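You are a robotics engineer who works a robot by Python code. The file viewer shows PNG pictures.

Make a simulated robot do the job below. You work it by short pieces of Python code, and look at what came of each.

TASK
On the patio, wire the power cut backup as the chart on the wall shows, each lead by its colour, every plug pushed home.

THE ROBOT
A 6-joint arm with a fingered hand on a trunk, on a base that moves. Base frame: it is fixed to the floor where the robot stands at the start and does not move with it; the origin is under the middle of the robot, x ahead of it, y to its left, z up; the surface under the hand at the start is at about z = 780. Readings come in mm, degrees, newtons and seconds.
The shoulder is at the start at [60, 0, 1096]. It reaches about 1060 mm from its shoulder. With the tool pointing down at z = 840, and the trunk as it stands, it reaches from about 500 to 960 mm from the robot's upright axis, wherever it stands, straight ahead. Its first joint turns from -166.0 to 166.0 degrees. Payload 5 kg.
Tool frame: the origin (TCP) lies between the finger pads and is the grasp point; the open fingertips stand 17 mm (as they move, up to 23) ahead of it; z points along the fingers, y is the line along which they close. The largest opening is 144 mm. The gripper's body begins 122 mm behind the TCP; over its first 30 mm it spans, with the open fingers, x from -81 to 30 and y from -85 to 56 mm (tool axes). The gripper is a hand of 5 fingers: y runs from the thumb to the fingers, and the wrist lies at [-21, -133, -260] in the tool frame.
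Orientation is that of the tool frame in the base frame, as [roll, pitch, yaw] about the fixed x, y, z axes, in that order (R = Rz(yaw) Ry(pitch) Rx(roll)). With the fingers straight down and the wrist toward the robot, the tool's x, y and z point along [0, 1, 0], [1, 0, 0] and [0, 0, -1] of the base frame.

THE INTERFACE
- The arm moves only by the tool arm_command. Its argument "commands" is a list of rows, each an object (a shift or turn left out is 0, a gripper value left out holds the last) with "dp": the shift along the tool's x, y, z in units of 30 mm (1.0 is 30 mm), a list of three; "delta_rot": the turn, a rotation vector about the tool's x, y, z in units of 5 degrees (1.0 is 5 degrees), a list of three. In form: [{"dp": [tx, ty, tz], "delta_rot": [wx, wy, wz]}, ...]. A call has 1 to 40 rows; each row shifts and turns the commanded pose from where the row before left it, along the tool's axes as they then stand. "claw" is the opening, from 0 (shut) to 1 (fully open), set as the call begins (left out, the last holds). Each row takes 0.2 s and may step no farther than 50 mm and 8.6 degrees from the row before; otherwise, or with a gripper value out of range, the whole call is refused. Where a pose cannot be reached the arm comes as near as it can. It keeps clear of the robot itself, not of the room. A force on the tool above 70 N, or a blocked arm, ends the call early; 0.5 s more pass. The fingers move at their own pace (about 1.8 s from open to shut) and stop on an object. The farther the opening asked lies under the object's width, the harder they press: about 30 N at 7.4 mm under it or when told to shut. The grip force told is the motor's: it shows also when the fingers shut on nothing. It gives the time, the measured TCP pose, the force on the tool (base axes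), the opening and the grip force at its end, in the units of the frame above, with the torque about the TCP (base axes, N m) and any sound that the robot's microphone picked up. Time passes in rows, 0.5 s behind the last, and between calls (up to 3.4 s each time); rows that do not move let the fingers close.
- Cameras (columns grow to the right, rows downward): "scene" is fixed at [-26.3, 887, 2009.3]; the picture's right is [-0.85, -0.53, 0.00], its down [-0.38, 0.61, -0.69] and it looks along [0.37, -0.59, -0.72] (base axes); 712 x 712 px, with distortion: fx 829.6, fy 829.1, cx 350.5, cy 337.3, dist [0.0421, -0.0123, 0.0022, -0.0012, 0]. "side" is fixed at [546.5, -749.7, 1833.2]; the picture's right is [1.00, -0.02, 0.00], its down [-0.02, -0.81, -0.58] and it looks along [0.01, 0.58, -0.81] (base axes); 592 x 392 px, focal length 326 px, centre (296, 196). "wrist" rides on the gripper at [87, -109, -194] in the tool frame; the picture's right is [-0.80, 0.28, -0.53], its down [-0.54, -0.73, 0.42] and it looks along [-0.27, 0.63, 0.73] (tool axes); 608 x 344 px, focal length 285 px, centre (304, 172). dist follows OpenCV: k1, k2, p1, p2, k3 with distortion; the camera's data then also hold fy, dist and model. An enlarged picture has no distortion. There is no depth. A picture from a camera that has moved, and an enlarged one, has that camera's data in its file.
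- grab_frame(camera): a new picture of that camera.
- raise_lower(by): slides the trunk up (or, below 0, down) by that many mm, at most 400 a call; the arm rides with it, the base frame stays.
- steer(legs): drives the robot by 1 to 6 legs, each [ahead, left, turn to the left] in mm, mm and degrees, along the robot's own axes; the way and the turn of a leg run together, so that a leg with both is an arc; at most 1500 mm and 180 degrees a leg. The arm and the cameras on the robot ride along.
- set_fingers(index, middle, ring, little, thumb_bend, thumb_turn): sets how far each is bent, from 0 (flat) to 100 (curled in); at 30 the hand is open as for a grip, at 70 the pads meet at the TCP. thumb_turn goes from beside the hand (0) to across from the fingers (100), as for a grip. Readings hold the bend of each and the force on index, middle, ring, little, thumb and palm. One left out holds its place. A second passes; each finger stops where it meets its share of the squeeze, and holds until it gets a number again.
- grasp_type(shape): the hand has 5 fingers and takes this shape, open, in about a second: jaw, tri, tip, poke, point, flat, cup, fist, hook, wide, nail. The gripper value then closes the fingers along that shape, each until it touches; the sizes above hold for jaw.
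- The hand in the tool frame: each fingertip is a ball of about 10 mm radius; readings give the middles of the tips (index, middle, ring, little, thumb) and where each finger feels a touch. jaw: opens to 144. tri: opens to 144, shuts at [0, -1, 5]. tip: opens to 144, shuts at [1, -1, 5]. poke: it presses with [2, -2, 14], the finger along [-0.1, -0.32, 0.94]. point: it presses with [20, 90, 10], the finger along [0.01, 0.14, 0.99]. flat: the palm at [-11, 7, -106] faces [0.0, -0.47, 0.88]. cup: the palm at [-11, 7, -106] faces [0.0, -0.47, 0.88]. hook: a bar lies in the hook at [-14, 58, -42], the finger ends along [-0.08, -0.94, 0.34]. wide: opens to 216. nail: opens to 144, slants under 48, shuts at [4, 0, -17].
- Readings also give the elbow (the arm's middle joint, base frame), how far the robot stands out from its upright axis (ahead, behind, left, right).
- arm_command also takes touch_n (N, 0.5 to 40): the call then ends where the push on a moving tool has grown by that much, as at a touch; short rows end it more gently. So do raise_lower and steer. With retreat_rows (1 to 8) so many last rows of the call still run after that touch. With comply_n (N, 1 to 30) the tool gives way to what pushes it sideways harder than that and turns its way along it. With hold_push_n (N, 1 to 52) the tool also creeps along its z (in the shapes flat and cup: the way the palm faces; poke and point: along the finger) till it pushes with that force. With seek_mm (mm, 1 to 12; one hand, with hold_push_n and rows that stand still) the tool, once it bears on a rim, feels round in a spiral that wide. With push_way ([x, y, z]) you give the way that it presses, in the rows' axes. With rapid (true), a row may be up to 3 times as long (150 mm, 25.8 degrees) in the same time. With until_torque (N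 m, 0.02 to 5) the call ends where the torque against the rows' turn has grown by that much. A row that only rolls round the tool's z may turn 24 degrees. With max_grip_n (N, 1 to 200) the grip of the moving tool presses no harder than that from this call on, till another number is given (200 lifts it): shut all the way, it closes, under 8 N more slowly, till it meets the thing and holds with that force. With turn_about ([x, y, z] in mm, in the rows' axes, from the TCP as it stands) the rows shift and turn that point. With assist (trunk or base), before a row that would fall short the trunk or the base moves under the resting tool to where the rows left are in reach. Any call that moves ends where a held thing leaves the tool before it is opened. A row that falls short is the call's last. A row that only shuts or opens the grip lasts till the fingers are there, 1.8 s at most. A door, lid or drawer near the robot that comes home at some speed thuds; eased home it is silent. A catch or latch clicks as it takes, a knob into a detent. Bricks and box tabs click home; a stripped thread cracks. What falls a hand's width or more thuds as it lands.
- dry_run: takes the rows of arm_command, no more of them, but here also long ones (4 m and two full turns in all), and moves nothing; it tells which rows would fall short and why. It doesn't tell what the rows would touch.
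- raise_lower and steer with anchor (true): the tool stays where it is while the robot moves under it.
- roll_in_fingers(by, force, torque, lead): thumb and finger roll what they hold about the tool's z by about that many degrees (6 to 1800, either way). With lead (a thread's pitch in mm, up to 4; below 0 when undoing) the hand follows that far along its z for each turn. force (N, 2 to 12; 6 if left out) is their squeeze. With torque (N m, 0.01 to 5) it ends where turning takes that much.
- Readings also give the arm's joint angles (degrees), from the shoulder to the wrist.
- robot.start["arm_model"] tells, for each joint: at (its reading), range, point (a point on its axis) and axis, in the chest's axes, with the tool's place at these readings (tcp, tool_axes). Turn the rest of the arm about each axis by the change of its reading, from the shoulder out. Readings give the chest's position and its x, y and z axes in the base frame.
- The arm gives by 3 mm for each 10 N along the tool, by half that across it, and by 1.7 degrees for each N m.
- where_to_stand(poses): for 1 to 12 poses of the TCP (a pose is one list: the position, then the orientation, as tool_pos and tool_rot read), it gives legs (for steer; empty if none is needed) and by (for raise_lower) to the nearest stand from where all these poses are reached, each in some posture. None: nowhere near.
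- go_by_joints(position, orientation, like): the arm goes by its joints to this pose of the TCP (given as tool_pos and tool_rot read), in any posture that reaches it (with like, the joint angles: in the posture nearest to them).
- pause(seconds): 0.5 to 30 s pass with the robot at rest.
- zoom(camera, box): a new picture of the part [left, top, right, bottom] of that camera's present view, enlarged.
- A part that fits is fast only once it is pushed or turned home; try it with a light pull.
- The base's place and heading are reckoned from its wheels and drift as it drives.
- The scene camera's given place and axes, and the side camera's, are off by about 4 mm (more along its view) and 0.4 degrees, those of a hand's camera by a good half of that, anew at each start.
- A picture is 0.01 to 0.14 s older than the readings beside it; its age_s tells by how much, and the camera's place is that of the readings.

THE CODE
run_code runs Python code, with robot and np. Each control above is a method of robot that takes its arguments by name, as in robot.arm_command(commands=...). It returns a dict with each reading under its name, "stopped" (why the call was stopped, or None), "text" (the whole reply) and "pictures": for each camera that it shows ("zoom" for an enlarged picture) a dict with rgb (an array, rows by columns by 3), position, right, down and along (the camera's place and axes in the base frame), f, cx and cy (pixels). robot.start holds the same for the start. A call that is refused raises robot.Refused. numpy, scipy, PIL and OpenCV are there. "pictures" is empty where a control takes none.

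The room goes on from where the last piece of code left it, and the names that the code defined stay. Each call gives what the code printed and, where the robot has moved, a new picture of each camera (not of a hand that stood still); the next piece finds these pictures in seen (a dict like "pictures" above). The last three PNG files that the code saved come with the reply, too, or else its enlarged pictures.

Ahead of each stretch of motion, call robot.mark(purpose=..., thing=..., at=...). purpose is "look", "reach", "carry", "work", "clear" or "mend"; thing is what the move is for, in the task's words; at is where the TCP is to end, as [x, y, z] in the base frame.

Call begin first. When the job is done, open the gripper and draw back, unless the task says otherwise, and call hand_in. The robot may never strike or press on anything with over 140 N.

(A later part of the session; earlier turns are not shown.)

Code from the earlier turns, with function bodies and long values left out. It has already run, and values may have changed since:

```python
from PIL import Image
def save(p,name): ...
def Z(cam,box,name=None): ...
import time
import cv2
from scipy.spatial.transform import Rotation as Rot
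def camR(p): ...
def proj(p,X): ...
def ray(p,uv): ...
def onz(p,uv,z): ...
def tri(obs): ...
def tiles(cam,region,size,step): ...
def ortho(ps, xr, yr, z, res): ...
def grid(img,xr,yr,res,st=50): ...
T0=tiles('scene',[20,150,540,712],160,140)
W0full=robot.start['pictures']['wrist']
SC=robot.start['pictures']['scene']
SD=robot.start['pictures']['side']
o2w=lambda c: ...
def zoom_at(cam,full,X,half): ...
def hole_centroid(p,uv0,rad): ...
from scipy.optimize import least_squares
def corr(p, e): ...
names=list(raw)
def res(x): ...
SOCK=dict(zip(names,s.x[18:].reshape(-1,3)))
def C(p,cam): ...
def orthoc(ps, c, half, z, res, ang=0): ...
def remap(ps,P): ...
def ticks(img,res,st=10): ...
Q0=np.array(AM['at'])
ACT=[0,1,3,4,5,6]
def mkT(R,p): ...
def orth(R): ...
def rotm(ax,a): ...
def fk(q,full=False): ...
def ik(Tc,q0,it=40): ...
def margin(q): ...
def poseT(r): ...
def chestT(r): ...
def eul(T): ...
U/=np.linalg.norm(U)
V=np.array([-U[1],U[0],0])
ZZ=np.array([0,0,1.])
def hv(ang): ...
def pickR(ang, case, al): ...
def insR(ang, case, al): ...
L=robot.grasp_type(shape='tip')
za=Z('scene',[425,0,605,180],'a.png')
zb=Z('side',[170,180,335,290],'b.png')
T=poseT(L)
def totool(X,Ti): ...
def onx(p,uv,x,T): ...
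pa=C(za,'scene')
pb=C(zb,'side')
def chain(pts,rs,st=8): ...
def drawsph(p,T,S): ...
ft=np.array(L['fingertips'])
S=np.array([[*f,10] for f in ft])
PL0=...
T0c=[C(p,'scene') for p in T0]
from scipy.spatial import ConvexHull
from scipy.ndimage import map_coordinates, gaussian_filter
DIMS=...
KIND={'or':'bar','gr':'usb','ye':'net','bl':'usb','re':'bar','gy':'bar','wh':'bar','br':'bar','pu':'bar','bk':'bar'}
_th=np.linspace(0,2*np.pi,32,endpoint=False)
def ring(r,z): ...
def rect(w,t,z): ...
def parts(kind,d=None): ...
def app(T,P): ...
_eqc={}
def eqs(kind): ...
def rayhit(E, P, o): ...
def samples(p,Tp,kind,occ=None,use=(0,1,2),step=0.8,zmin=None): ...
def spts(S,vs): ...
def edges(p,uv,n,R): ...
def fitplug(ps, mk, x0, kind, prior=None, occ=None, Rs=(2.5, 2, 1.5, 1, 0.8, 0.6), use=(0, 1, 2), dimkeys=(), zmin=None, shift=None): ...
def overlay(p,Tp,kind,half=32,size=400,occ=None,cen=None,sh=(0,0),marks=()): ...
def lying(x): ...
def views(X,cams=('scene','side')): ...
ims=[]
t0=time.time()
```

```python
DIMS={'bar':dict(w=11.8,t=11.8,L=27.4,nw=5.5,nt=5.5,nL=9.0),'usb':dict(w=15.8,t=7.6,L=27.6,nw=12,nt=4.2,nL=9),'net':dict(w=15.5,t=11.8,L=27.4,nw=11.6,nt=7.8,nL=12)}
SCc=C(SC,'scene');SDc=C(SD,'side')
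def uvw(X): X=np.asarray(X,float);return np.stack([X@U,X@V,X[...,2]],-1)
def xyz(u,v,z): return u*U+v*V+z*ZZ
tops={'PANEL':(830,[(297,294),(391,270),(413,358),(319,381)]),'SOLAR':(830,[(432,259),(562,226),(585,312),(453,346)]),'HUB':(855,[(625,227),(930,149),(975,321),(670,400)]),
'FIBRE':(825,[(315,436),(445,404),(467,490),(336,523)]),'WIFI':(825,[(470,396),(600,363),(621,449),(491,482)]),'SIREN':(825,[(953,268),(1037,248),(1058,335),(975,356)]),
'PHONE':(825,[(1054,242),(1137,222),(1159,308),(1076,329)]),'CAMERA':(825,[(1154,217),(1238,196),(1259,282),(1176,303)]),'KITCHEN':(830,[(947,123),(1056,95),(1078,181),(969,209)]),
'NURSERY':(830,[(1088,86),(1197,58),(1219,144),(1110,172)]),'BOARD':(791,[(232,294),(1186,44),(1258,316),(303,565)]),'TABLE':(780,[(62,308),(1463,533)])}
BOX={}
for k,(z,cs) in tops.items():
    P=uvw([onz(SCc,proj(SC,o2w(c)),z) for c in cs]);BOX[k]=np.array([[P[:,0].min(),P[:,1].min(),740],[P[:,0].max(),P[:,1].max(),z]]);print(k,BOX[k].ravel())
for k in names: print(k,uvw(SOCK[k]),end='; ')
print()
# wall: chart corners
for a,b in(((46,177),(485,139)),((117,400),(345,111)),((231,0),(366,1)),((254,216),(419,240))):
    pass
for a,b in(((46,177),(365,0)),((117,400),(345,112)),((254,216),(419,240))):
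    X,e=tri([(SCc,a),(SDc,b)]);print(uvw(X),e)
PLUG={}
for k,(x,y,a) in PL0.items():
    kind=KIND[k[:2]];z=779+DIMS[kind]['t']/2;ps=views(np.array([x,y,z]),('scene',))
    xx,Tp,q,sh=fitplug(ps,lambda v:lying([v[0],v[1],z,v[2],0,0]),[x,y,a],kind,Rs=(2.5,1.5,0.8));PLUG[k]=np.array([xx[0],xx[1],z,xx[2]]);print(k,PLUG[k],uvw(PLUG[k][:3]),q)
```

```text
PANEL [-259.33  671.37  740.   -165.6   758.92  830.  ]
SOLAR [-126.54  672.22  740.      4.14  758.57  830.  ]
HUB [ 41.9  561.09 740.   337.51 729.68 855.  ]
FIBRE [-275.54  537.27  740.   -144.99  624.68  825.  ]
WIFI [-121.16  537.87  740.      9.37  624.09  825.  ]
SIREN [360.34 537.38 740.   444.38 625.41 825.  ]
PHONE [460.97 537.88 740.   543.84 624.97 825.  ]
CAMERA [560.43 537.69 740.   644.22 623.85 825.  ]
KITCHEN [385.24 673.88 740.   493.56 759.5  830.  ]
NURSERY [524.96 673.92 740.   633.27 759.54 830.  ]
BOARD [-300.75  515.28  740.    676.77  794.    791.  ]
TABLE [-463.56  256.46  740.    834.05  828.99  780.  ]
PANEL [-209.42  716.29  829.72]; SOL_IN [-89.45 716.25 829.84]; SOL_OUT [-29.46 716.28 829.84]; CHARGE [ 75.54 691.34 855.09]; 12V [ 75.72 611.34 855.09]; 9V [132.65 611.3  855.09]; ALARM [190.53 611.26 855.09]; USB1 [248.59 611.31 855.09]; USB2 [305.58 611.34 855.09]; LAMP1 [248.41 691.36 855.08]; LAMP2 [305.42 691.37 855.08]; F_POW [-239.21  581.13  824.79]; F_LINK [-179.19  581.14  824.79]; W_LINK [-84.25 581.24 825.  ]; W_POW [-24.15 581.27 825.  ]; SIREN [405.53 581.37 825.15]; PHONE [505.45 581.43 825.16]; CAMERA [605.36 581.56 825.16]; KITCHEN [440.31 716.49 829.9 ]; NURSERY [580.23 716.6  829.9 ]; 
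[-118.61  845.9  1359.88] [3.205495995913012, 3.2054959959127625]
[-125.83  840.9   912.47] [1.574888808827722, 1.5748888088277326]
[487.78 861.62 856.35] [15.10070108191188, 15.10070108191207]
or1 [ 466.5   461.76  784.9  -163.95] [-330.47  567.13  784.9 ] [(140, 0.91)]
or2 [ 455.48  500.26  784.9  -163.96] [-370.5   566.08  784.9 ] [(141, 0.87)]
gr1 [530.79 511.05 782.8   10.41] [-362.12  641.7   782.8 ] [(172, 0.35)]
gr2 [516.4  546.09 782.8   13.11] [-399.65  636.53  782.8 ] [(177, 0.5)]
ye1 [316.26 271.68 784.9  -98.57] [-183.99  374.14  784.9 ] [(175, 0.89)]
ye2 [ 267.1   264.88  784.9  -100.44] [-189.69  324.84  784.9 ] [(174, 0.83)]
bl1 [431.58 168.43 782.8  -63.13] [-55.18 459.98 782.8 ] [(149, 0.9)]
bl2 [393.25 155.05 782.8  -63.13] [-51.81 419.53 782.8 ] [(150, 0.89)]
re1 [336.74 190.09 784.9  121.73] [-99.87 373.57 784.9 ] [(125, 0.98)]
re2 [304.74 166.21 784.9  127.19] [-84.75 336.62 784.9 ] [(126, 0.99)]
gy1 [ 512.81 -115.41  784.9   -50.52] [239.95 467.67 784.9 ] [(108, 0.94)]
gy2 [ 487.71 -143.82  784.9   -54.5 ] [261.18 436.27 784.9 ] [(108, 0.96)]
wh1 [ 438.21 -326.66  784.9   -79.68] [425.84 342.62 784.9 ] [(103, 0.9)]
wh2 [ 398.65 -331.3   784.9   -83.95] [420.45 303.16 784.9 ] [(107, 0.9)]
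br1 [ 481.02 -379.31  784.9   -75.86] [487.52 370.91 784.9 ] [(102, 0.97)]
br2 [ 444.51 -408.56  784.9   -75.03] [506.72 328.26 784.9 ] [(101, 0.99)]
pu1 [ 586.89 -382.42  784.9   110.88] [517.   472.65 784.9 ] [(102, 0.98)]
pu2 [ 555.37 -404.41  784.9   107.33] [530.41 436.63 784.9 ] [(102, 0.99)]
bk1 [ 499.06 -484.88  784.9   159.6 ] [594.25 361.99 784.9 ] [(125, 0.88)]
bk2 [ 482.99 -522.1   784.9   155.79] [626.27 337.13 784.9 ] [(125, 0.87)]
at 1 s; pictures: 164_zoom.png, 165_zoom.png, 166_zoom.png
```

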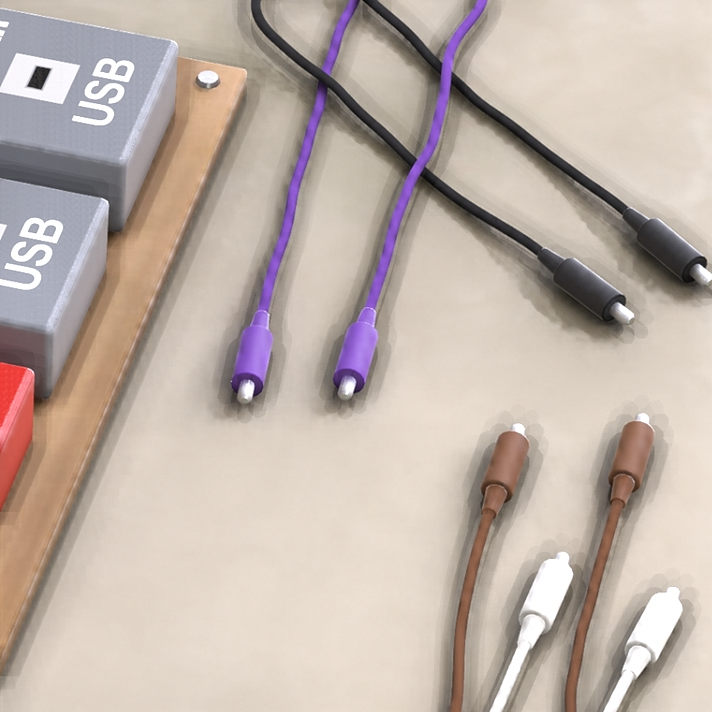

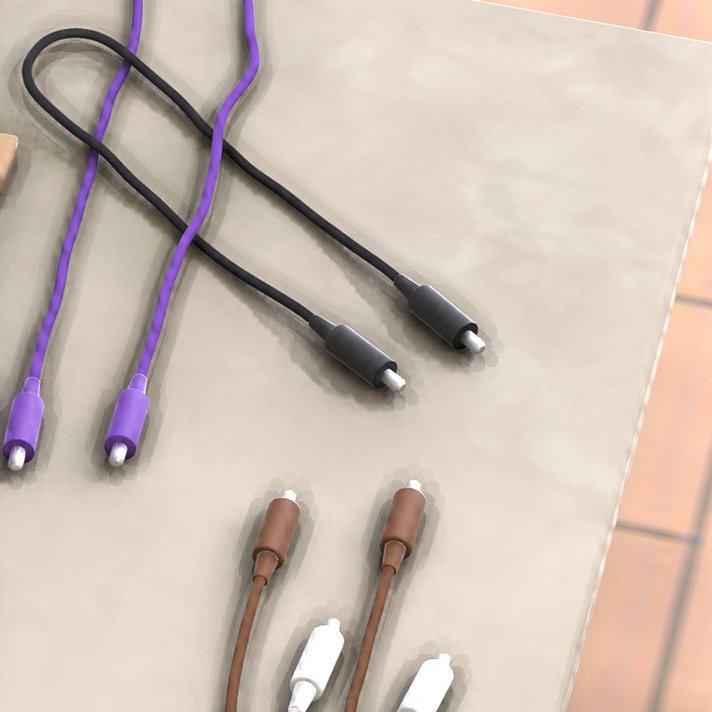

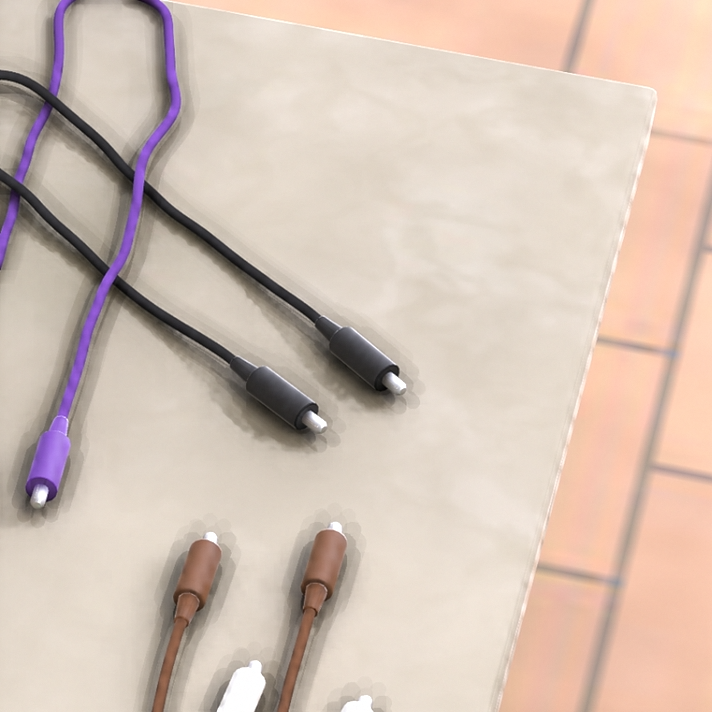

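```python
def nopic(): Image.fromarray(np.zeros((8,8,3),np.uint8)).save('n.png')
BOX['WALL']=np.array([[-2000,838,0],[2000,1500,3000.]])
def hand(gap=24):
    g=gap/2+10.5
    S=chain([(1,g,5),(3,g+14,-17),(7,g+30,-48),(10,47,-111)],[10,11.5,13,14])
    S+=chain([(0,-g,4),(0,-g-17,-23),(-3,-g-27,-60),(-3,-45,-95),(0,-37,-128)],[10,13,15,22,22])
    n=len(S)
    S+=chain([(-12.7,-4,-60),(-13.5,12,-36),(-15,48,-43),(-14,47,-108)],[10,12,13,13])
    S+=chain([(-37,-11,-75),(-38,4,-48),(-39,40,-50),(-38,42,-110)],[10,12,13,13])
    S+=chain([(-52,-13,-81),(-56,0,-55),(-62,32,-58),(-64,33,-115)],[10,12,13,14])
    for x in(8,-22,-56): S+=chain([(x,35,-120),(x,-10,-140),(x*0.6-8,-55,-165)],[21,26,30],15)
    S+=chain([(-21,-75,-183),(-21,-133,-260)],[42,50],20)
    S+=chain([(90,-113,-202),(90,-120,-212),(20,-100,-215)],[26,26,14],12)
    return np.array(S)
def boxd(P,B):
    d=np.maximum(B[0]-P,P-B[1]);return np.linalg.norm(np.clip(d,0,None),axis=-1)+np.minimum(d.max(-1),0)
DONE={}
W2B=np.eye(4)   # reckoned base frame <- world (drift), refined from pictures
def clear(T,S,skiptips=True,extra=None):
    P=uvw(app(T,S[:,:3]));best=(1e9,'')
    tip=(S[:,2]>-12)&(np.abs(S[:,0])<8)
    obs=dict(BOX)
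    for k in (extra if extra is not None else DONE):
        s=uvw(SOCK[k]);obs['plug '+k]=np.array([s-[7,7,0],s+[7,7,45]])
    for k,B in obs.items():
        d=boxd(P,B)-S[:,3]
        if skiptips and not k.startswith('plug') and k!='BOARD': d=np.where(tip&(P[:,2]>B[1,2]),99,d)
        if d.min()<best[0]: best=(round(float(d.min()),1),k,tuple(S[d.argmin(),:3].round().astype(int).tolist()))
    return best
def armclear(q,Tch):
    T,P,A=fk(q,True);e=P[2];w=P[4];a=A[3];s=w-a*((w-e)@a)*0.8
    S=np.array(chain([e,s,w],[70,55,52],40));Pw=uvw(app(Tch,S[:,:3]))
    return round(float(min((boxd(Pw,B)-S[:,3]).min() for B in BOX.values())))
def iks(T,Tch):
    Tc=np.linalg.inv(Tch)@T;w=app(Tc,[-21,-133,-260]);q=Q0.copy();q[0]=-np.degrees(np.arctan2(w[1],w[0]-60));out=[]
    if np.linalg.norm(w-[60,0,0])>770: return []
    for q5,q7 in((0,0),(90,-90),(-90,90),(0,170)):
        q[4]=q5;q[6]=q7;s,ok=ik(Tc,q,60)
        if ok:
            s=(s+180)%360-180
            if s[5]<0: s[4]+=180;s[6]+=180;s[5]*=-1;s=(s+180)%360-180
            f=s.copy();f[4]+=180;f[6]+=180;f[5]*=-1;f=(f+180)%360-180
            return [s,f]
    return out
PINCH=np.array([0.5,0,4.8])
def pickT(pl,case,al,zt=789):
    R=pickR(pl[3],case,al);return mkT(R,np.array([pl[0],pl[1],zt])-R@PINCH)
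def insT(s,ang,case,al,h=15):
    R=insR(ang,case,al);return mkT(R,SOCK[s]+h*ZZ-R@PINCH)
HS=hand(26)
for base in((0,0),(-150,-40)):
  Tch=mkT(np.eye(3),[base[0],base[1],1097]);print('base',base)
  for k in PLUG:
    if k[2]=='2' and k[:2] not in('pu','gr','or'): continue
    s=k
    for case,al in((1,38),(-1,52)):
        T=pickT(PLUG[k],case,al);qs=iks(T,Tch)
        s+='  | %+d '%case+(str(qs[0][ACT].round().astype(int))+' arm %d'%armclear(qs[0],Tch) if qs else 'none')+' '+str(clear(T,HS)[:2])
    print(s)
nopic()
```

```text
base (0, 0)
or1  | +1 [ -32   74   46   12  106 -108] arm 35 (-5.5, 'BOARD')  | -1 none (-10.3, 'FIBRE')
or2  | +1 [ -35   78   39   13  106 -104] arm 36 (7.0, 'TABLE')  | -1 none (9.0, 'TABLE')
gr1  | +1 [-66  62  69 -77  90 158] arm 157 (7.0, 'TABLE')  | -1 [ -49   42  116 -176   44  130] arm 124 (9.0, 'TABLE')
gr2  | +1 [-68  65  64 -77  92 155] arm 165 (7.0, 'TABLE')  | -1 [ -51   43  113 -177   42  130] arm 123 (9.0, 'TABLE')
ye1  | +1 [ -46   53   87  -23  109 -153] arm 109 (7.0, 'TABLE')  | -1 [-72  46 106 -73  95  64] arm 137 (9.0, 'TABLE')
bl1  | +1 [ -44   49   95  -49  102 -172] arm 107 (7.0, 'TABLE')  | -1 [ -60   33  138 -115   70   86] arm 137 (9.0, 'TABLE')
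re1  | +1 [   7   27  149   83   59 -139] arm 152 (7.0, 'TABLE')  | -1 [-11  45 107 -10 103  94] arm 62 (-20.1, 'HUB')
gy1  | +1 [ -14   39  117  -73   75 -173] arm 88 (7.0, 'TABLE')  | -1 [  12   30  152 -165   75  136] arm 137 (9.0, 'TABLE')
wh1  | +1 [  15   43  110  -72   78 -177] arm 96 (7.0, 'TABLE')  | -1 [  37   31  148 -162   69  134] arm 140 (9.0, 'TABLE')
br1  | +1 [ 19  46 101 -76  78 177] arm 89 (7.0, 'TABLE')  | -1 [  42   34  137 -175   61  133] arm 138 (9.0, 'TABLE')
pu1  | +1 [  52   89   17    6  118 -104] arm 152 (-3.9, 'BOARD')  | -1 none (-3.5, 'CAMERA')
pu2  | +1 [  56   81   33   10  111 -106] arm 152 (7.0, 'TABLE')  | -1 none (9.0, 'TABLE')
bk1  | +1 none (7.0, 'TABLE')  | -1 none (-5.2, 'CAMERA')
base (-150, -40)
or1  | +1 none (-5.5, 'BOARD')  | -1 none (-10.3, 'FIBRE')
or2  | +1 none (7.0, 'TABLE')  | -1 none (9.0, 'TABLE')
gr1  | +1 none (7.0, 'TABLE')  | -1 [-40  55  88 158  29 143] arm 124 (9.0, 'TABLE')
gr2  | +1 none (7.0, 'TABLE')  | -1 [-43  56  84 155  27 145] arm 123 (9.0, 'TABLE')
ye1  | +1 [ -40   77   41  -53  148 -179] arm 109 (7.0, 'TABLE')  | -1 [-60  56  85 -83  98  50] arm 137 (9.0, 'TABLE')
bl1  | +1 [-38  69  55 -68 127 163] arm 107 (7.0, 'TABLE')  | -1 [ -46   41  117 -118   63   74] arm 137 (9.0, 'TABLE')
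re1  | +1 [  -1   36  125   79   55 -118] arm 152 (7.0, 'TABLE')  | -1 [-12  63  71 -23 130  88] arm 62 (-20.1, 'HUB')
gy1  | +1 [-14  55  84 -73  89 168] arm 88 (7.0, 'TABLE')  | -1 [  1  36 130 172  55  99] arm 137 (9.0, 'TABLE')
wh1  | +1 [  8  58  78 -71  97 167] arm 96 (7.0, 'TABLE')  | -1 [  18   36  129 -173   55   95] arm 140 (9.0, 'TABLE')
br1  | +1 [ 11  63  68 -75  97 159] arm 89 (7.0, 'TABLE')  | -1 [ 25  40 120 177  47  99] arm 138 (9.0, 'TABLE')
pu1  | +1 none (-3.9, 'BOARD')  | -1 none (-3.5, 'CAMERA')
pu2  | +1 none (7.0, 'TABLE')  | -1 none (9.0, 'TABLE')
bk1  | +1 none (7.0, 'TABLE')  | -1 none (-5.2, 'CAMERA')
at 1 s; pictures: n.png
```

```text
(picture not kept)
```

```python
HC=hand(13)
VA=np.degrees(np.arctan2(V[1],V[0]))
for base in((0,0),):
  Tch=mkT(np.eye(3),[base[0],base[1],1097]);print('base',base)
  for k in['F_POW','PANEL','W_LINK','CHARGE','ALARM','LAMP2','SIREN','CAMERA','NURSERY']:
    for case,al in((1,38),(-1,52)):
        s='%8s %+d'%(k,case)
        for da in(-90,-45,0,45,90):
            T=insT(k,VA+da,case,al);qs=iks(T,Tch)
            s+=' | '+(' '.join('%4d'%a for a in qs[0][[0,3,4,5,6]])+' c%3d'%min(clear(T,HC)[0],armclear(qs[0],Tch)) if qs else ' '*29)
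        print(s)
nopic()
```

```text
base (0, 0)
   F_POW +1 |  -63   89  -90   85   46 c 14 |  -60  125 -132   54   76 c 14 |  -34  136  163   51  138 c 14 |  -17  113   56   74  128 c 14 |  -19   72    3  118  112 c 14
   F_POW -1 |                               |  -58   65  -71  119  159 c 17 |  -62  106  -79   74  172 c 17 |  -50  133 -131   42 -163 c 12 |  -25  129  125   36 -115 c 12
   PANEL +1 |  -53   68  -91   81   34 c 14 |  -46  109 -136   42   74 c 14 |  -25  115  118   44  129 c 14 |  -13   84   45   81  140 c 14 |                              
   PANEL -1 |                               |                               |  -51   89  -82   72  160 c 17 |  -38  114 -130   31 -170 c 12 |  -19  104   99   31  -89 c 12
  W_LINK +1 |  -51  112  -99   72   59 c 15 |  -40  141 -161   54   90 c 15 |   -8  140  105   59  114 c 15 |    1  110   37   85  122 c 15 |   -6   71  -13  129   98 c 15
  W_LINK -1 |  -37   54  -67  141  162 c 13 |  -47   91  -67   98  170 c 17 |  -48  126  -91   62 -176 c 17 |  -26  144 -144   41 -125 c 13 |   -2  129   95   45 -109 c 13
  CHARGE +1 |  -29  106 -108   58   56 c 15 |  -12  128 -171   39  126 c 15 |    9  114   73   62  136 c 15 |   11   73   17  108  125 c 15 |                              
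  CHARGE -1 |                               |  -29   83  -75   93  158 c 13 |  -23  118 -101   49  175 c 13 |   -1  125  158   24 -124 c 13 |   11   99   61   54  -85 c 13
   ALARM +1 |  -17  125 -126   52   71 c 15 |    7  138  163   46  139 c 15 |   26  115   56   73  131 c 15 |   24   75    3  118  113 c 15 |                              
   ALARM -1 |  -14   64  -73  124  156 c 13 |  -19  106  -78   78  168 c 16 |   -7  133 -122   41 -170 c 17 |   17  130  124   32 -109 c 13 |   25  100   50   65  -93 c 13
   LAMP2 +1 |   -3  108 -130   41   68 c 15 |   17  116  119   40  132 c 15 |   29   86   45   81  142 c 15 |                               |                              
   LAMP2 -1 |                               |   -7   88  -80   75  156 c 13 |    4  114 -122   30 -177 c 13 |   23  105   98   29  -84 c 17 |   28   64   36   76  -81 c 17
   SIREN +1 |   12  121 -161   42   90 c 10 |   35  118   99   53  130 c  0 |   43   83   33   91  132 c 15 |                               |                              
   SIREN -1 |    3   63  -75  109  153 c-15 |    4  106  -90   60  170 c 14 |   22  123 -146   29 -134 c 17 |   40  106   84   41  -90 c 13 |   41   62   28   86  -92 c 13
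  CAMERA +1 |   30   98  175   26  107 c 15 |   47   83   71   57  153 c 15 |                               |                               |                              
  CAMERA -1 |                               |   22   85  -89   50  156 c 17 |   38   95  166   12 -122 c 17 |   49   62   51   54  -64 c 17 |                              
 NURSERY +1 |   20   77 -144   17   77 c 14 |   36   68   73   48  168 c 14 |                               |                               |                              
 NURSERY -1 |                               |   14   54  -78   64  136 c 17 |   27   77 -100    7  154 c 17 |   39   41   43   50  -44 c 17 |
at 1 s; pictures: n.png
```

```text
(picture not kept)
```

```python
from scipy.spatial.transform import Slerp
from scipy.interpolate import PchipInterpolator
def Rpt(psi,tau):
    y=hv(psi);x0=np.cross(ZZ,y);s,c=np.sin(np.radians(tau)),np.cos(np.radians(tau))
    z=s*x0-c*ZZ;return np.array([np.cross(y,z),y,z]).T
def pt_of(R):
    y=R[:,1];psi=np.degrees(np.arctan2(y[1],y[0]));x0=np.cross(ZZ,hv(psi));return psi,np.degrees(np.arctan2(R[:,2]@x0,-R[2,2]))
def rows_of(T0,Ts):
    rows=[];T=T0
    for Tn in Ts:
        D=np.linalg.inv(T)@Tn
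        rows.append({'dp':[float(a) for a in D[:3,3]/30],'delta_rot':[float(a) for a in np.degrees(Rot.from_matrix(D[:3,:3]).as_rotvec())/5]});T=Tn
    return rows
def curve(T0,way,n=200):
    # way: list of (pinch position, psi, tau); smooth curve from T0, psi unwrapped by the caller
    p0=app(T0,PINCH);ps,ta=pt_of(T0[:3,:3]);W=np.array([[*p0,ps,ta]]+[[*w[0],w[1],w[2]] for w in way],float)
    W[0,3]+=360*np.round((W[1,3]-W[0,3])/360)
    d=np.diff(W,axis=0);ln=np.maximum(np.linalg.norm(d[:,:3],axis=1)/50,np.hypot(d[:,3],d[:,4])/8.6)+1e-3
    s=np.r_[0,np.cumsum(ln**0.75)];s/=s[-1];Y=PchipInterpolator(s,W)(np.linspace(0,1,n))
    E=Rot.from_matrix(Rpt(*W[0,3:]).T@T0[:3,:3]).as_rotvec();out=[]
    for i,y in enumerate(Y):
        R=Rpt(y[3],y[4])@Rot.from_rotvec(E*max(0,1-2*i/(n-1))).as_matrix();out.append(mkT(R,y[:3]-R@PINCH))
    return out
def interp(A,B,t):
    return mkT(A[:3,:3]@Rot.from_rotvec(t*Rot.from_matrix(A[:3,:3].T@B[:3,:3]).as_rotvec()).as_matrix(),A[:3,3]*(1-t)+B[:3,3]*t)
def timed(Ts,v=40,w=7.5,ease=3):
    d=np.array([max(np.linalg.norm(b[:3,3]-a[:3,3])/v,np.degrees(Rot.from_matrix(a[:3,:3].T@b[:3,:3]).magnitude())/w) for a,b in zip(Ts[:-1],Ts[1:])])+1e-9
    s=np.r_[0,np.cumsum(d)];n=1
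    while True:
        sp=np.minimum(1,np.minimum(np.arange(1,n+1),np.arange(n,0,-1))/ease)
        if sp.sum()>=s[-1]: break
        n+=1
    out=[]
    for t in np.cumsum(sp)/sp.sum()*s[-1]:
        i=min(max(np.searchsorted(s,t)-1,0),len(d)-1);out.append(interp(Ts[i],Ts[i+1],min(1,(t-s[i])/d[i])))
    return out
def follow(Ts,q,Tch):
    Ci=np.linalg.inv(Tch);qs=[];q=np.array(q,float)
    for T in Ts:
        q,ok=ik(Ci@T,q,15)
        if not ok: return np.array(qs+[q]),False
        qs.append(q)
    return np.array(qs),True
def dry(Ts,T0=None):
    T0=poseT(L) if T0 is None else T0
    k=int(np.ceil(len(Ts)/40));Ts=Ts[::-1][::k][::-1]
    return robot.dry_run(commands=rows_of(T0,Ts))['text'].split('fingertips at')[0].strip()
Tch=chestT(L);T=poseT(L)
for k in['gy1','bl1','ye1','br1','pu2','re1']:
    pl=PLUG[k];psi=pl[3]-90
    for wrap in(0,360):
        if psi+wrap>300: continue
        p=np.array([pl[0],pl[1],789]);way=[((p+T[:3,3])/2*[1,1,0]+[80,0,950],(psi+wrap)/2,20),(p+[0,0,60],psi+wrap,38),(p,psi+wrap,38)]
        Ts=timed(curve(T,way));qs,ok=follow(Ts,L['joint angles'],Tch)
        print(k,psi+wrap,len(Ts),ok,qs[-1].round(),'min|q6|',np.abs(qs[:,5]).min().round(),dry(Ts)[:400])
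nopic()
```

```text
gy1 -140.51789153321886 24 True [-14.  39.   0. 117. -73.  75. 188.] min|q6| 14.0 would fall short: row 21, 22, 23 (row 21: joint 6 at its end (1 is at the shoulder); short by 19.0 mm and 5.0 degrees; another posture of the arm reaches the last pose; with assist the robot looks for a place from which the rows are in reach)
gy1 219.48210846678114 34 False [  34.   66.    0.   28.  -68.  180. -207.] min|q6| 73.0 would fall short: row 13, 14, 15, 16, 17, 18, 19, 20, 21, 22, 23, 24, 25, 26, 27, 28, 29, 30, 31 (row 13: joint 6 at its end (1 is at the shoulder); short by 7.0 mm and 4.0 degrees; another posture of the arm reaches the last pose; with assist the robot looks for a place from which the rows are in reach)
bl1 -153.12698784836815 25 True [-44.  50.   0.  95. -49. 102. 188.] min|q6| 19.0 would fall short: row 21, 22, 23, 24 (row 21: joint 6 at its end (1 is at the shoulder); short by 33.0 mm and 8.0 degrees; another posture of the arm reaches the last pose; with assist the robot looks for a place from which the rows are in reach)
bl1 206.87301215163185 32 True [ -44.   50.    0.   95.  -49.  102. -172.] min|q6| 73.0 would fall short: row 19, 20, 21, 22, 23, 25, 27, 29 (row 19: joint 6 at its end (1 is at the shoulder); short by 21.0 mm and 8.0 degrees; another posture of the arm reaches the last pose; with assist the robot looks for a place from which the rows are in reach)
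ye1 -188.56522932395 30 True [-46.  53.   0.  87. -23. 109. 207.] min|q6| 25.0 would fall short: row 22, 23, 24, 25, 26, 27, 28, 29 (row 22: joint 6 at its end (1 is at the shoulder); short by 11.0 mm and 3.0 degrees; another posture of the arm reaches the last pose; with assist the robot looks for a place from which the rows are in reach)
ye1 171.43477067605 28 True [ -46.   53.    0.   87.  -23.  109. -153.] min|q6| 73.0 every row is in reach
br1 -165.86192871710944 27 True [ 19.  46.   0. 101. -76.  78. 177.] min|q6| 17.0 would fall short: row 26 (row 26: joint 6 at its end (1 is at the shoulder); short by 10.0 mm and 1.0 degrees; another posture of the arm reaches the last pose; with assist the robot looks for a place from which the rows are in reach)
br1 194.13807128289056 31 False [  48.   79.    0.   -2.  -43.  171. -172.] min|q6| 73.0 would fall short: row 10, 11, 12, 13, 14, 15, 16, 17, 18, 19, 20, 21, 22, 23, 24, 25, 26, 27, 28, 29, 30 (row 10: the arm is stretched; short by 5.0 mm and 3.0 degrees; another posture of the arm reaches the last pose; with assist the robot looks for a place from which the rows are in reach)
pu2 17.329415982831165 12 True [  56.   80.    0.   34.   10.  110. -106.] min|q6| 71.0 every row is in reach
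re1 31.734077530329472 22 True [   7.   27.    0.  149.   83.   59. -139.] min|q6| 58.0 would fall short: row 18, 19 (row 18: joint 3 at its end (1 is at the shoulder); short by 32.0 mm and 1.0 degrees; the last pose is in reach with the trunk moved by 50.0 mm; with assist the robot looks for a place from which the rows are in reach)
at 1 s; pictures: scene, wrist, side, n.png
```

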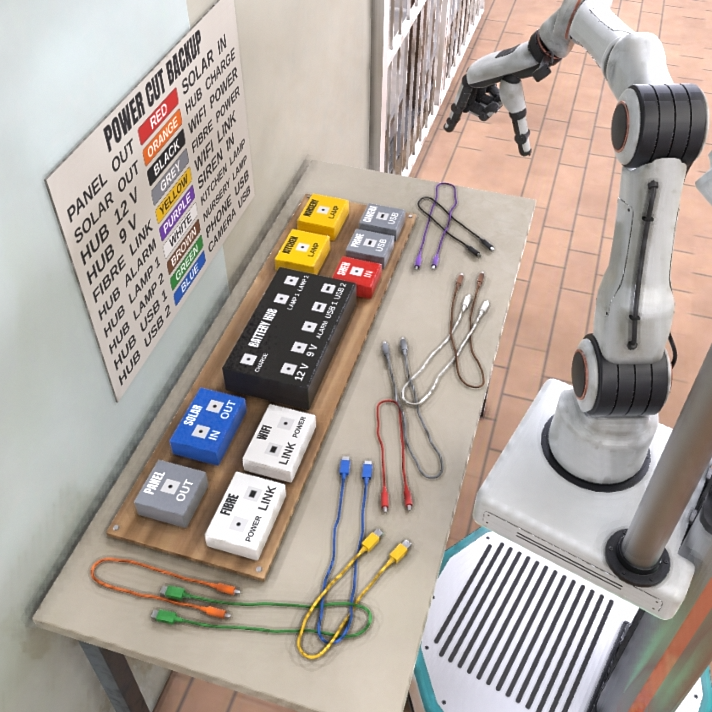

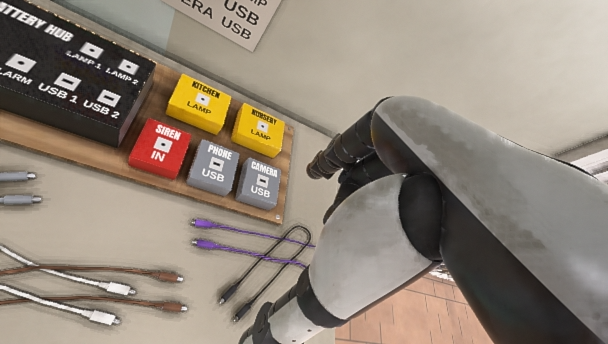

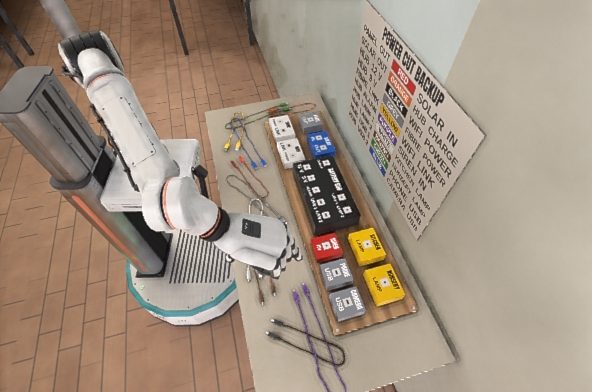

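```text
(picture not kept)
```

```python
def solvepos(q,pc):
    q=q.copy()
    for _ in range(20):
        T,P,A=fk(q,True);x=app(T,PINCH);e=pc-x
        if np.linalg.norm(e)<0.02: return q,True
        J=np.cross(A[:3],x-P[:3]).T;d=np.linalg.solve(J.T@J+20*np.eye(3),J.T@e);d*=min(1,0.3/np.abs(d).max());q[[0,1,3]]+=np.degrees(d)
    return q,False
def up(T,d): 
    T=T.copy();T[:3,3]+=np.array(d,float) if np.ndim(d) else d*ZZ;return T
def poscurve(pts,n):
    pts=np.array(pts,float);ln=np.linalg.norm(np.diff(pts,axis=0),axis=1)+1e-3;s=np.r_[0,np.cumsum(ln**0.7)];s/=s[-1]
    ss=np.linspace(0,1,n);return ss,PchipInterpolator(s,pts)(ss),s
def plan(T0,q0,T1,q1,mids=(),lift=(0,0,25),pre=(0,0,25),mode='j',n=90,Tch=None,wrap=0,span=(0,1)):
    Tch=chestT(L) if Tch is None else Tch;Ci=np.linalg.inv(Tch);p0=app(T0,PINCH);p1=app(T1,PINCH)
    hl=np.linalg.norm(lift)>0;hp=np.linalg.norm(pre)>0
    pts=[p0]+([p0+lift] if hl else [])+list(mids)+([p1+pre] if hp else [])+[p1];ss,P,s=poscurve(pts,n)
    sa=s[1] if hl else 0;sb=s[-2] if hp else 1
    qa,ok1=ik(Ci@up(T0,np.array(lift,float)),q0);qb,ok2=ik(Ci@up(T1,np.array(pre,float)),q1)
    Ts=[];q=qa.copy();ok=ok1 and ok2
    a0=np.array(pt_of(T0[:3,:3]));a1=np.array(pt_of(T1[:3,:3]));a1[0]+=360*np.round((a0[0]-a1[0])/360)+wrap
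    E0=Rot.from_matrix(Rpt(*a0).T@T0[:3,:3]).as_rotvec();E1=Rot.from_matrix(Rpt(*a1).T@T1[:3,:3]).as_rotvec()
    for si,p in zip(ss,P):
        b=np.clip((si-sa)/(sb-sa),0,1)
        if mode!='j': b=np.clip((b-span[0])/(span[1]-span[0]),0,1)
        b=0.5*b+0.5*b*b*(3-2*b)
        if si<=sa: R=T0[:3,:3]
        elif si>=sb: R=T1[:3,:3]
        elif mode=='j':
            q[4:]=qa[4:]*(1-b)+qb[4:]*b;q,o=solvepos(q,app(Ci,p));ok&=o;R=Tch[:3,:3]@fk(q)[:3,:3]
        else: R=Rpt(*(a0*(1-b)+a1*b))@Rot.from_rotvec(E0*(1-b)+E1*b).as_matrix()
        Ts.append(mkT(R,p-R@PINCH))
    return Ts,ok
def selfclear(q):
    T,P,A=fk(q,True);H=app(T,HC[:,:3]);r=HC[:,3];e=P[2];w=P[4];a=A[3]
    F=np.array(chain([e,w-a*((w-e)@a)*0.8,w-a*90],[65,50,45],30)+chain([[60,0,-170],[60,0,0],e],[70,70,60],30))
    k=HC[:,2]>-215;k&=~((HC[:,0]==-21)&(HC[:,2]<-180))
    d=(np.linalg.norm(H[k,None]-F[None,:,:3],axis=-1)-r[k,None]-F[None,:,3]).min()
    return min(d,(boxd(H,np.array([[-250,-170,-260],[185,170,-170.]]))-r).min())
def judge(Ts,q0,S=None,Tch=None,extra=None):
    Tch=chestT(L) if Tch is None else Tch;S=HS if S is None else S
    qs,ok=follow(Ts,q0,Tch);cl=min(clear(T,S,extra=extra) for T in Ts[::2]+Ts[-1:]);sub=qs[::4]
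    rot=sum(np.degrees(Rot.from_matrix(a[:3,:3].T@b[:3,:3]).magnitude()) for a,b in zip(Ts[:-1],Ts[1:]))
    return dict(ok=ok,q=qs[-1][ACT].round().astype(int).tolist(),marg=round(min(margin(q) for q in qs)),jump=round(float(np.abs(np.diff(qs,axis=0)).max())) if len(qs)>1 else 0,clear=cl,arm=min(armclear(q,Tch) for q in sub),selfc=round(min(selfclear(q) for q in sub)),rot=round(rot),jt=round(float(np.abs(np.diff(qs,axis=0)).sum())))
def options(T0,q0,T1,S=None,Tch=None,show=True,**kw):
    Tch=chestT(L) if Tch is None else Tch;out=[]
    for q1 in iks(T1,Tch):
        if margin(q1)<1: continue
        Ts,ok=plan(T0,q0,T1,q1,Tch=Tch,**kw)
        if ok: out.append(('j',Ts,judge(Ts,q0,S,Tch)))
    Ts,ok=plan(T0,q0,T1,q0 if not iks(T1,Tch) else iks(T1,Tch)[0],mode='c',Tch=Tch,**kw);out.append(('c',Ts,judge(Ts,q0,S,Tch)))
    if show:
        for i,(m,Ts,j) in enumerate(out): print(i,m,j)
    return out
Tp=pickT(PLUG['pu2'],1,38)
o=options(poseT(L),L['joint angles'],up(Tp,30),lift=(0,0,0),pre=(0,0,40),mids=[])
qp=iks(Tp,chestT(L))[0]
for da in(-90,-70,-20,0):
    print('da',da);oo=options(Tp,qp,insT('SIREN',VA+da,1,38,h=45),mids=[xyz(470,500,900)])
nopic()
```

```text
0 j {'ok': True, 'q': [56, 77, 37, 10, 111, -105], 'marg': 35, 'jump': 1, 'clear': (37.0, 'TABLE', (-62, 32, -58)), 'arm': 184, 'selfc': -22, 'rot': 42, 'jt': 184}
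1 c {'ok': True, 'q': [56, 77, 37, 10, 111, -105], 'marg': 35, 'jump': 1, 'clear': (37.0, 'TABLE', (-62, 32, -58)), 'arm': 184, 'selfc': -22, 'rot': 42, 'jt': 197}
da -90
0 j {'ok': True, 'q': [12, 28, 123, -158, 39, 88], 'marg': 6, 'jump': 4, 'clear': (7.0, 'TABLE', (-62, 32, -58)), 'arm': 152, 'selfc': -20, 'rot': 165, 'jt': 645}
1 j {'ok': True, 'q': [12, 28, 123, 42, -39, -72], 'marg': 24, 'jump': 3, 'clear': (7.0, 'TABLE', (-62, 32, -58)), 'arm': 152, 'selfc': -20, 'rot': 91, 'jt': 422}
2 c {'ok': True, 'q': [12, 28, 123, 202, 39, -272], 'marg': -103, 'jump': 19, 'clear': (7.0, 'TABLE', (-62, 32, -58)), 'arm': 152, 'selfc': -20, 'rot': 90, 'jt': 708}
da -70
0 j {'ok': True, 'q': [23, 26, 126, -7, -39, -46], 'marg': 20, 'jump': 3, 'clear': (7.0, 'TABLE', (-62, 32, -58)), 'arm': 152, 'selfc': -20, 'rot': 107, 'jt': 430}
1 c {'ok': True, 'q': [23, 26, 126, 153, 39, -246], 'marg': -74, 'jump': 6, 'clear': (7.0, 'TABLE', (-62, 32, -58)), 'arm': 152, 'selfc': -20, 'rot': 92, 'jt': 582}
da -20
0 j {'ok': True, 'q': [42, 39, 103, 57, 73, 139], 'marg': 30, 'jump': 5, 'clear': (7.0, 'TABLE', (-62, 32, -58)), 'arm': 152, 'selfc': -20, 'rot': 254, 'jt': 474}
1 j {'ok': True, 'q': [42, 39, 103, -82, -72, -1], 'marg': 24, 'jump': 4, 'clear': (7.0, 'TABLE', (-62, 32, -58)), 'arm': 152, 'selfc': -20, 'rot': 165, 'jt': 633}
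2 c {'ok': True, 'q': [42, 39, 103, 57, 73, -221], 'marg': -49, 'jump': 3, 'clear': (7.0, 'TABLE', (-62, 32, -58)), 'arm': 152, 'selfc': -21, 'rot': 112, 'jt': 363}
da 0
0 j {'ok': True, 'q': [43, 48, 85, 33, 93, 134], 'marg': 32, 'jump': 5, 'clear': (7.0, 'TABLE', (-62, 32, -58)), 'arm': 152, 'selfc': -20, 'rot': 243, 'jt': 391}
1 j {'ok': True, 'q': [43, 48, 85, -91, -93, 10], 'marg': 23, 'jump': 4, 'clear': (7.0, 'TABLE', (-62, 32, -58)), 'arm': 152, 'selfc': -20, 'rot': 186, 'jt': 703}
2 c {'ok': True, 'q': [43, 48, 85, 33, 93, -226], 'marg': -54, 'jump': 3, 'clear': (7.0, 'TABLE', (-62, 32, -58)), 'arm': 152, 'selfc': -22, 'rot': 125, 'jt': 327}
at 1 s; pictures: n.png
```

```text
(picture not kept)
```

```python
def selfclear(q):
    T,P,A=fk(q,True);H=app(T,HC[:,:3]);r=HC[:,3];e=P[2];w=P[4];a=A[3]
    F=np.array(chain([e,w-a*((w-e)@a)*0.8,w-a*110],[65,50,42],30)+chain([[60,0,-170],[60,0,0],e],[70,70,60],30))
    k=(HC[:,2]>-160)|(HC[:,0]>80)
    d=(np.linalg.norm(H[k,None]-F[None,:,:3],axis=-1)-r[k,None]-F[None,:,3]).min()
    return min(d,(boxd(H,np.array([[-250,-170,-260],[185,170,-170.]]))-r).min())
LOG=[]
def st(r=None,tgt=None):
    r=L if r is None else r;T=poseT(r)
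    s='t%.1f pinch%s psi/tau%s F%s Tq%s gap%.1f grip%.1f ff%s tips%s q%s'%(r['t'],app(T,PINCH).round(1),np.round(pt_of(T[:3,:3]),1),r['force'],r['ft_torque'],r['finger_gap'],r['grasp_force'],[r['finger forces'][i] for i in(0,1,2,3,4)],[r['fingertips'][0],r['fingertips'][4]],np.round(r['joint angles']).astype(int)[ACT])
    if tgt is not None: s+=' err%s %s'%((T[:3,3]-tgt[:3,3]).round(1),np.degrees(Rot.from_matrix(T[:3,:3]@tgt[:3,:3].T).as_rotvec()).round(1))
    known={'stopped','text','t','tool_pos','tool_rot','force','ft_torque','finger_gap','grasp_force','shape','bend','finger forces','fingertips','joint angles','elbow','trunk travel left (down, up)','robot x, y, heading','stands out','chest position','chest axes','pictures'}
    ex={k:v for k,v in r.items() if k not in known}
    print(s,'STOP:'+str(r['stopped']) if r['stopped'] else '',ex if ex else '')
def run(Ts,T0=None,still=0,quiet=False,**kw):
    global L,CMD
    T0=poseT(L) if T0 is None else T0
    Ts=list(Ts)+[Ts[-1]]*still
    for i in range(0,len(Ts),40):
        ch=Ts[i:i+40];L=robot.arm_command(commands=rows_of(T0,ch),**kw);CMD=ch[-1];T0=poseT(L);LOG.append({k:v for k,v in L.items() if k!='pictures'})
        if L['stopped']: break
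    if not quiet: st(tgt=Ts[-1])
    return L
def mark(purpose,thing,T): robot.mark(purpose=purpose,thing=thing,at=[float(round(a,1)) for a in T[:3,3]])
Ts=timed(o[1][1]);print(len(Ts),judge(o[1][1],L['joint angles']))
mark('reach','purple lead, first plug',Tp)
run(Ts,claw=22/144)
print(L['text'])
```

```text
10 {'ok': True, 'q': [56, 77, 37, 10, 111, -105], 'marg': 35, 'jump': 1, 'clear': (37.0, 'TABLE', (-62, 32, -58)), 'arm': 184, 'selfc': -19, 'rot': 42, 'jt': 197}
t4.2 pinch[ 555.5 -403.6  819.9] psi/tau[17.4 38.2] F[-0.6, 0.2, -0.6] Tq[-0.02, 0.03, -0.05] gap20.2 grip0.0 ff[0.1, 0.1, 0.1, 0.0, 0.0] tips[[0.5, 20.6, 5.4], [-0.3, -22.2, 3.9]] q[  56   77   36   10  112 -105] err[0.1 0.8 0.9] [0.2 0.1 0.1]  {"joints allow a turn about the tool's z of": [140.0, 0.0]}
t: 4.2
tool_pos: [556.5, -406.8, 823.4]
tool_rot: [-180.0, -38.2, 107.4]
force: [-0.6, 0.2, -0.6]
ft_torque: [-0.02, 0.03, -0.05]
finger_gap: 20.2
grasp_force: 0.0
shape: tip
bend: [63.0, 93.0, 95.0, 96.0, 64.0, 100.0]
finger forces: [0.1, 0.1, 0.1, 0.0, 0.0, 0.1]
fingertips: [[0.5, 20.6, 5.4], [-11.7, -5.1, -67.0], [-35.1, -9.2, -78.7], [-51.9, -10.5, -88.0], [-0.3, -22.2, 3.9]]
joint angles: [55.6, 76.8, 0.0, 36.2, 9.7, 111.5, -105.4]
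elbow: [259.0, -293.5, 1140.8]
joints allow a turn about the tool's z of: [140.0, 0.0]
trunk travel left (down, up): [-505.0, 85.0]
robot x, y, heading: [-1.2, -2.7, 0.3]
stands out: [643.0, 319.0, 319.0, 680.0]
chest position: [0.6, -1.8, 1097.3]
chest axes: [[1.0, 0.0, -0.0005], [0.0, 1.0, 0.0007], [0.0005, -0.0007, 1.0]]
at 4 s; pictures: scene, wrist, side
```

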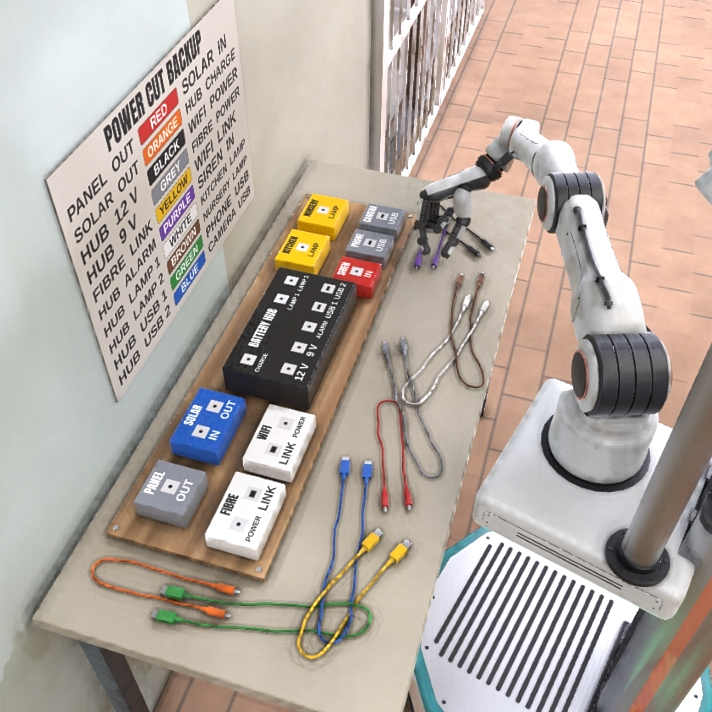

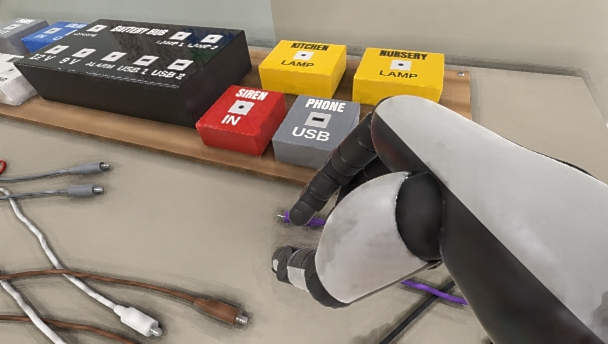

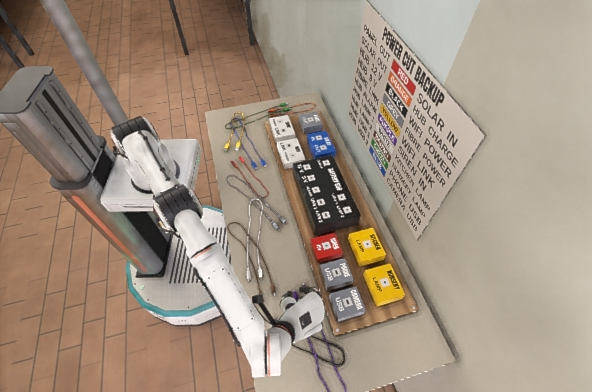

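```python
def wfull(): return robot.grab_frame(camera='wrist')['pictures']['wrist']
def occ_world(T,S): return np.c_[app(T,S[:,:3]),S[:,3]]
def hidden(X,o,occ,m=0):
    D=o-X;D=D/np.linalg.norm(D);rel=occ[:,:3]-X;t=np.clip(rel@D,0,None);return (np.linalg.norm(rel-t[:,None]*D,axis=1)<occ[:,3]+m).any()
Wf=wfull();Wc=C(Wf,'wrist');T=poseT(L);occ=occ_world(T,HS)
print(app(np.linalg.inv(T),Wf['position']),camR(Wf)@T[:3,:3])
OBS1={};th=[]
for k in names:
    uv=proj(Wc,SOCK[k])
    if not(15<uv[0]<593 and 10<uv[1]<334) or hidden(SOCK[k],Wc['position'],occ,8): continue
    p=zoom_at('wrist',Wc,SOCK[k],50);pc=C(p,'wrist');uv0=proj(pc,SOCK[k]);rad=7*p['f']/np.linalg.norm(SOCK[k]-p['position'])
    uv=hole_centroid(p,uv0,rad)
    if uv is None: continue
    OBS1[k]=({a:b for a,b in p.items() if a!='rgb'},uv);print(k,uv-uv0,end='; ')
    cr=cv2.getRectSubPix(np.asarray(p['rgb']).astype(np.uint8),(180,120),tuple(map(float,uv)));cv2.drawMarker(cr,(90,60),(255,0,0),0,7,1);th.append(cr)
Image.fromarray(np.hstack(th[:8])).save('c.png')
ft=np.array(L['fingertips']);S=np.array([[*f,10] for f in ft[[0,4]]])
pa,pb=views(app(T,[0,0,-30]))
pw=C(zoom_at('wrist',Wc,app(T,PINCH),90),'wrist')
Image.fromarray(drawsph(pa,T,S)).save('a.png');Image.fromarray(drawsph(pw,T,S)).save('b.png')
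```

```text
[  86.29 -110.89 -194.62] [[-0.79  0.28 -0.54]
 [-0.54 -0.73  0.42]
 [-0.27  0.62  0.73]]
Traceback (most recent call last):
  File "code20", line 17, in <module>
    Image.fromarray(np.hstack(th[:8])).save('c.png')
                    ~~~~~~~~~^^^^^^^^
ValueError: need at least one array to concatenate
at 4 s; pictures: none, as the robot has not moved
```

```python
r=robot.grab_frame(camera='wrist');print(r['text'],list(r))
Wf=r['pictures']['wrist'];print(Wf['position'],seen['wrist']['position'],L['pictures']['wrist']['position'] if 'wrist' in L['pictures'] else None)
print(app(np.linalg.inv(T),L['pictures']['wrist']['position']),app(np.linalg.inv(poseT(robot.start)),W0full['position']))
def nocam(S): return S[S[:,2]>-150]
occ=occ_world(T,nocam(HS))
OBS1={};th=[]
for k in names:
    uv=proj(Wc,SOCK[k])
    if not(15<uv[0]<593 and 10<uv[1]<334) or hidden(SOCK[k],Wc['position'],occ,8): continue
    p=zoom_at('wrist',Wc,SOCK[k],50);pc=C(p,'wrist');uv0=proj(pc,SOCK[k]);rad=7*p['f']/np.linalg.norm(SOCK[k]-p['position'])
    uv=hole_centroid(p,uv0,rad)
    if uv is None: continue
    OBS1[k]=({a:b for a,b in p.items() if a!='rgb'},uv);print(k,uv-uv0,end='; ')
    cr=cv2.getRectSubPix(np.asarray(p['rgb']).astype(np.uint8),(180,120),tuple(map(float,uv)));cv2.drawMarker(cr,(90,60),(255,0,0),0,7,1);th.append(cr)
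Image.fromarray(np.hstack(th[-7:])).save('c.png')
ft=np.array(L['fingertips']);S=np.array([[*f,10] for f in ft[[0,4]]])
pa,pb=views(app(T,[0,0,-30]))
pw=C(zoom_at('wrist',Wc,app(T,PINCH),90),'wrist')
Image.fromarray(drawsph(pa,T,S)).save('a.png');Image.fromarray(drawsph(pw,T,S)).save('b.png')
```

```text
taken ['stopped', 'text', 'taken', 'pictures']
[ 466.4 -490.1 1029.7] [ 466.4 -490.1 1029.7] None
Traceback (most recent call last):
  File "code21", line 4, in <module>
    print(app(np.linalg.inv(T),L['pictures']['wrist']['position']),app(np.linalg.inv(poseT(robot.start)),W0full['position']))
                               ~~~~~~~~~~~~~^^^^^^^^^
KeyError: 'wrist'
at 4 s; pictures: none, as the robot has not moved
```

```python
def camT(p): return mkT(camR(p).T,p['position'])
TC=np.linalg.inv(poseT(robot.start))@camT(W0full);print(TC)
def Tnow(Wf=None): 
    return camT(wfull() if Wf is None else Wf)@np.linalg.inv(TC)
T=Tnow(Wf);print(T[:3,3]-poseT(L)[:3,3],eul(T),L['tool_rot'],'err to target',T[:3,3]-CMD[:3,3])
def nocam(S): return S[S[:,2]>-150]
occ=occ_world(T,nocam(HS))
OBS1={};th=[]
for k in names:
    uv=proj(Wc,SOCK[k])
    if not(15<uv[0]<593 and 10<uv[1]<334) or hidden(SOCK[k],Wc['position'],occ,8): continue
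    p=zoom_at('wrist',Wc,SOCK[k],50);pc=C(p,'wrist');uv0=proj(pc,SOCK[k]);rad=7*p['f']/np.linalg.norm(SOCK[k]-p['position'])
    uv=hole_centroid(p,uv0,rad)
    if uv is None: continue
    OBS1[k]=({a:b for a,b in p.items() if a!='rgb'},uv);print(k,uv-uv0,end='; ')
    cr=cv2.getRectSubPix(np.asarray(p['rgb']).astype(np.uint8),(180,120),tuple(map(float,uv)));cv2.drawMarker(cr,(90,60),(255,0,0),0,7,1);th.append(cr)
Image.fromarray(np.hstack(th[-7:])).save('c.png')
ft=np.array(L['fingertips']);S=np.array([[*f,10] for f in ft[[0,4]]])
pa,pb=views(app(T,[0,0,-30]))
pw=C(zoom_at('wrist',Wc,app(T,PINCH),90),'wrist')
Image.fromarray(drawsph(pa,T,S)).save('a.png');Image.fromarray(drawsph(pw,T,S)).save('b.png')
```

```text
[[  -0.8    -0.54   -0.27   87.1 ]
 [   0.29   -0.73    0.63 -109.3 ]
 [  -0.53    0.42    0.73 -192.5 ]
 [   0.      0.      0.      1.  ]]
[-1.09 -3.01  0.82] [-179.86  -38.06  107.26] [-180.0, -38.2, 107.4] err to target [-0.95 -2.21  1.75]
SOL_IN [-10.83  -4.28]; CHARGE [-9.65 -3.7 ]; 12V [-13.06  -4.06]; 9V [-11.7   -3.93]; ALARM [-9.79 -3.33]; USB1 [-8.92 -2.99]; USB2 [-7.45 -2.72]; LAMP1 [-6.03 -2.92]; LAMP2 [-4.95 -2.67]; SIREN [-5.01 -0.3 ]; PHONE [-0.29  1.01]; KITCHEN [-1.37 -1.76]; NURSERY [ 2.95 -0.77];
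at 4 s; pictures: c.png, a.png, b.png
```

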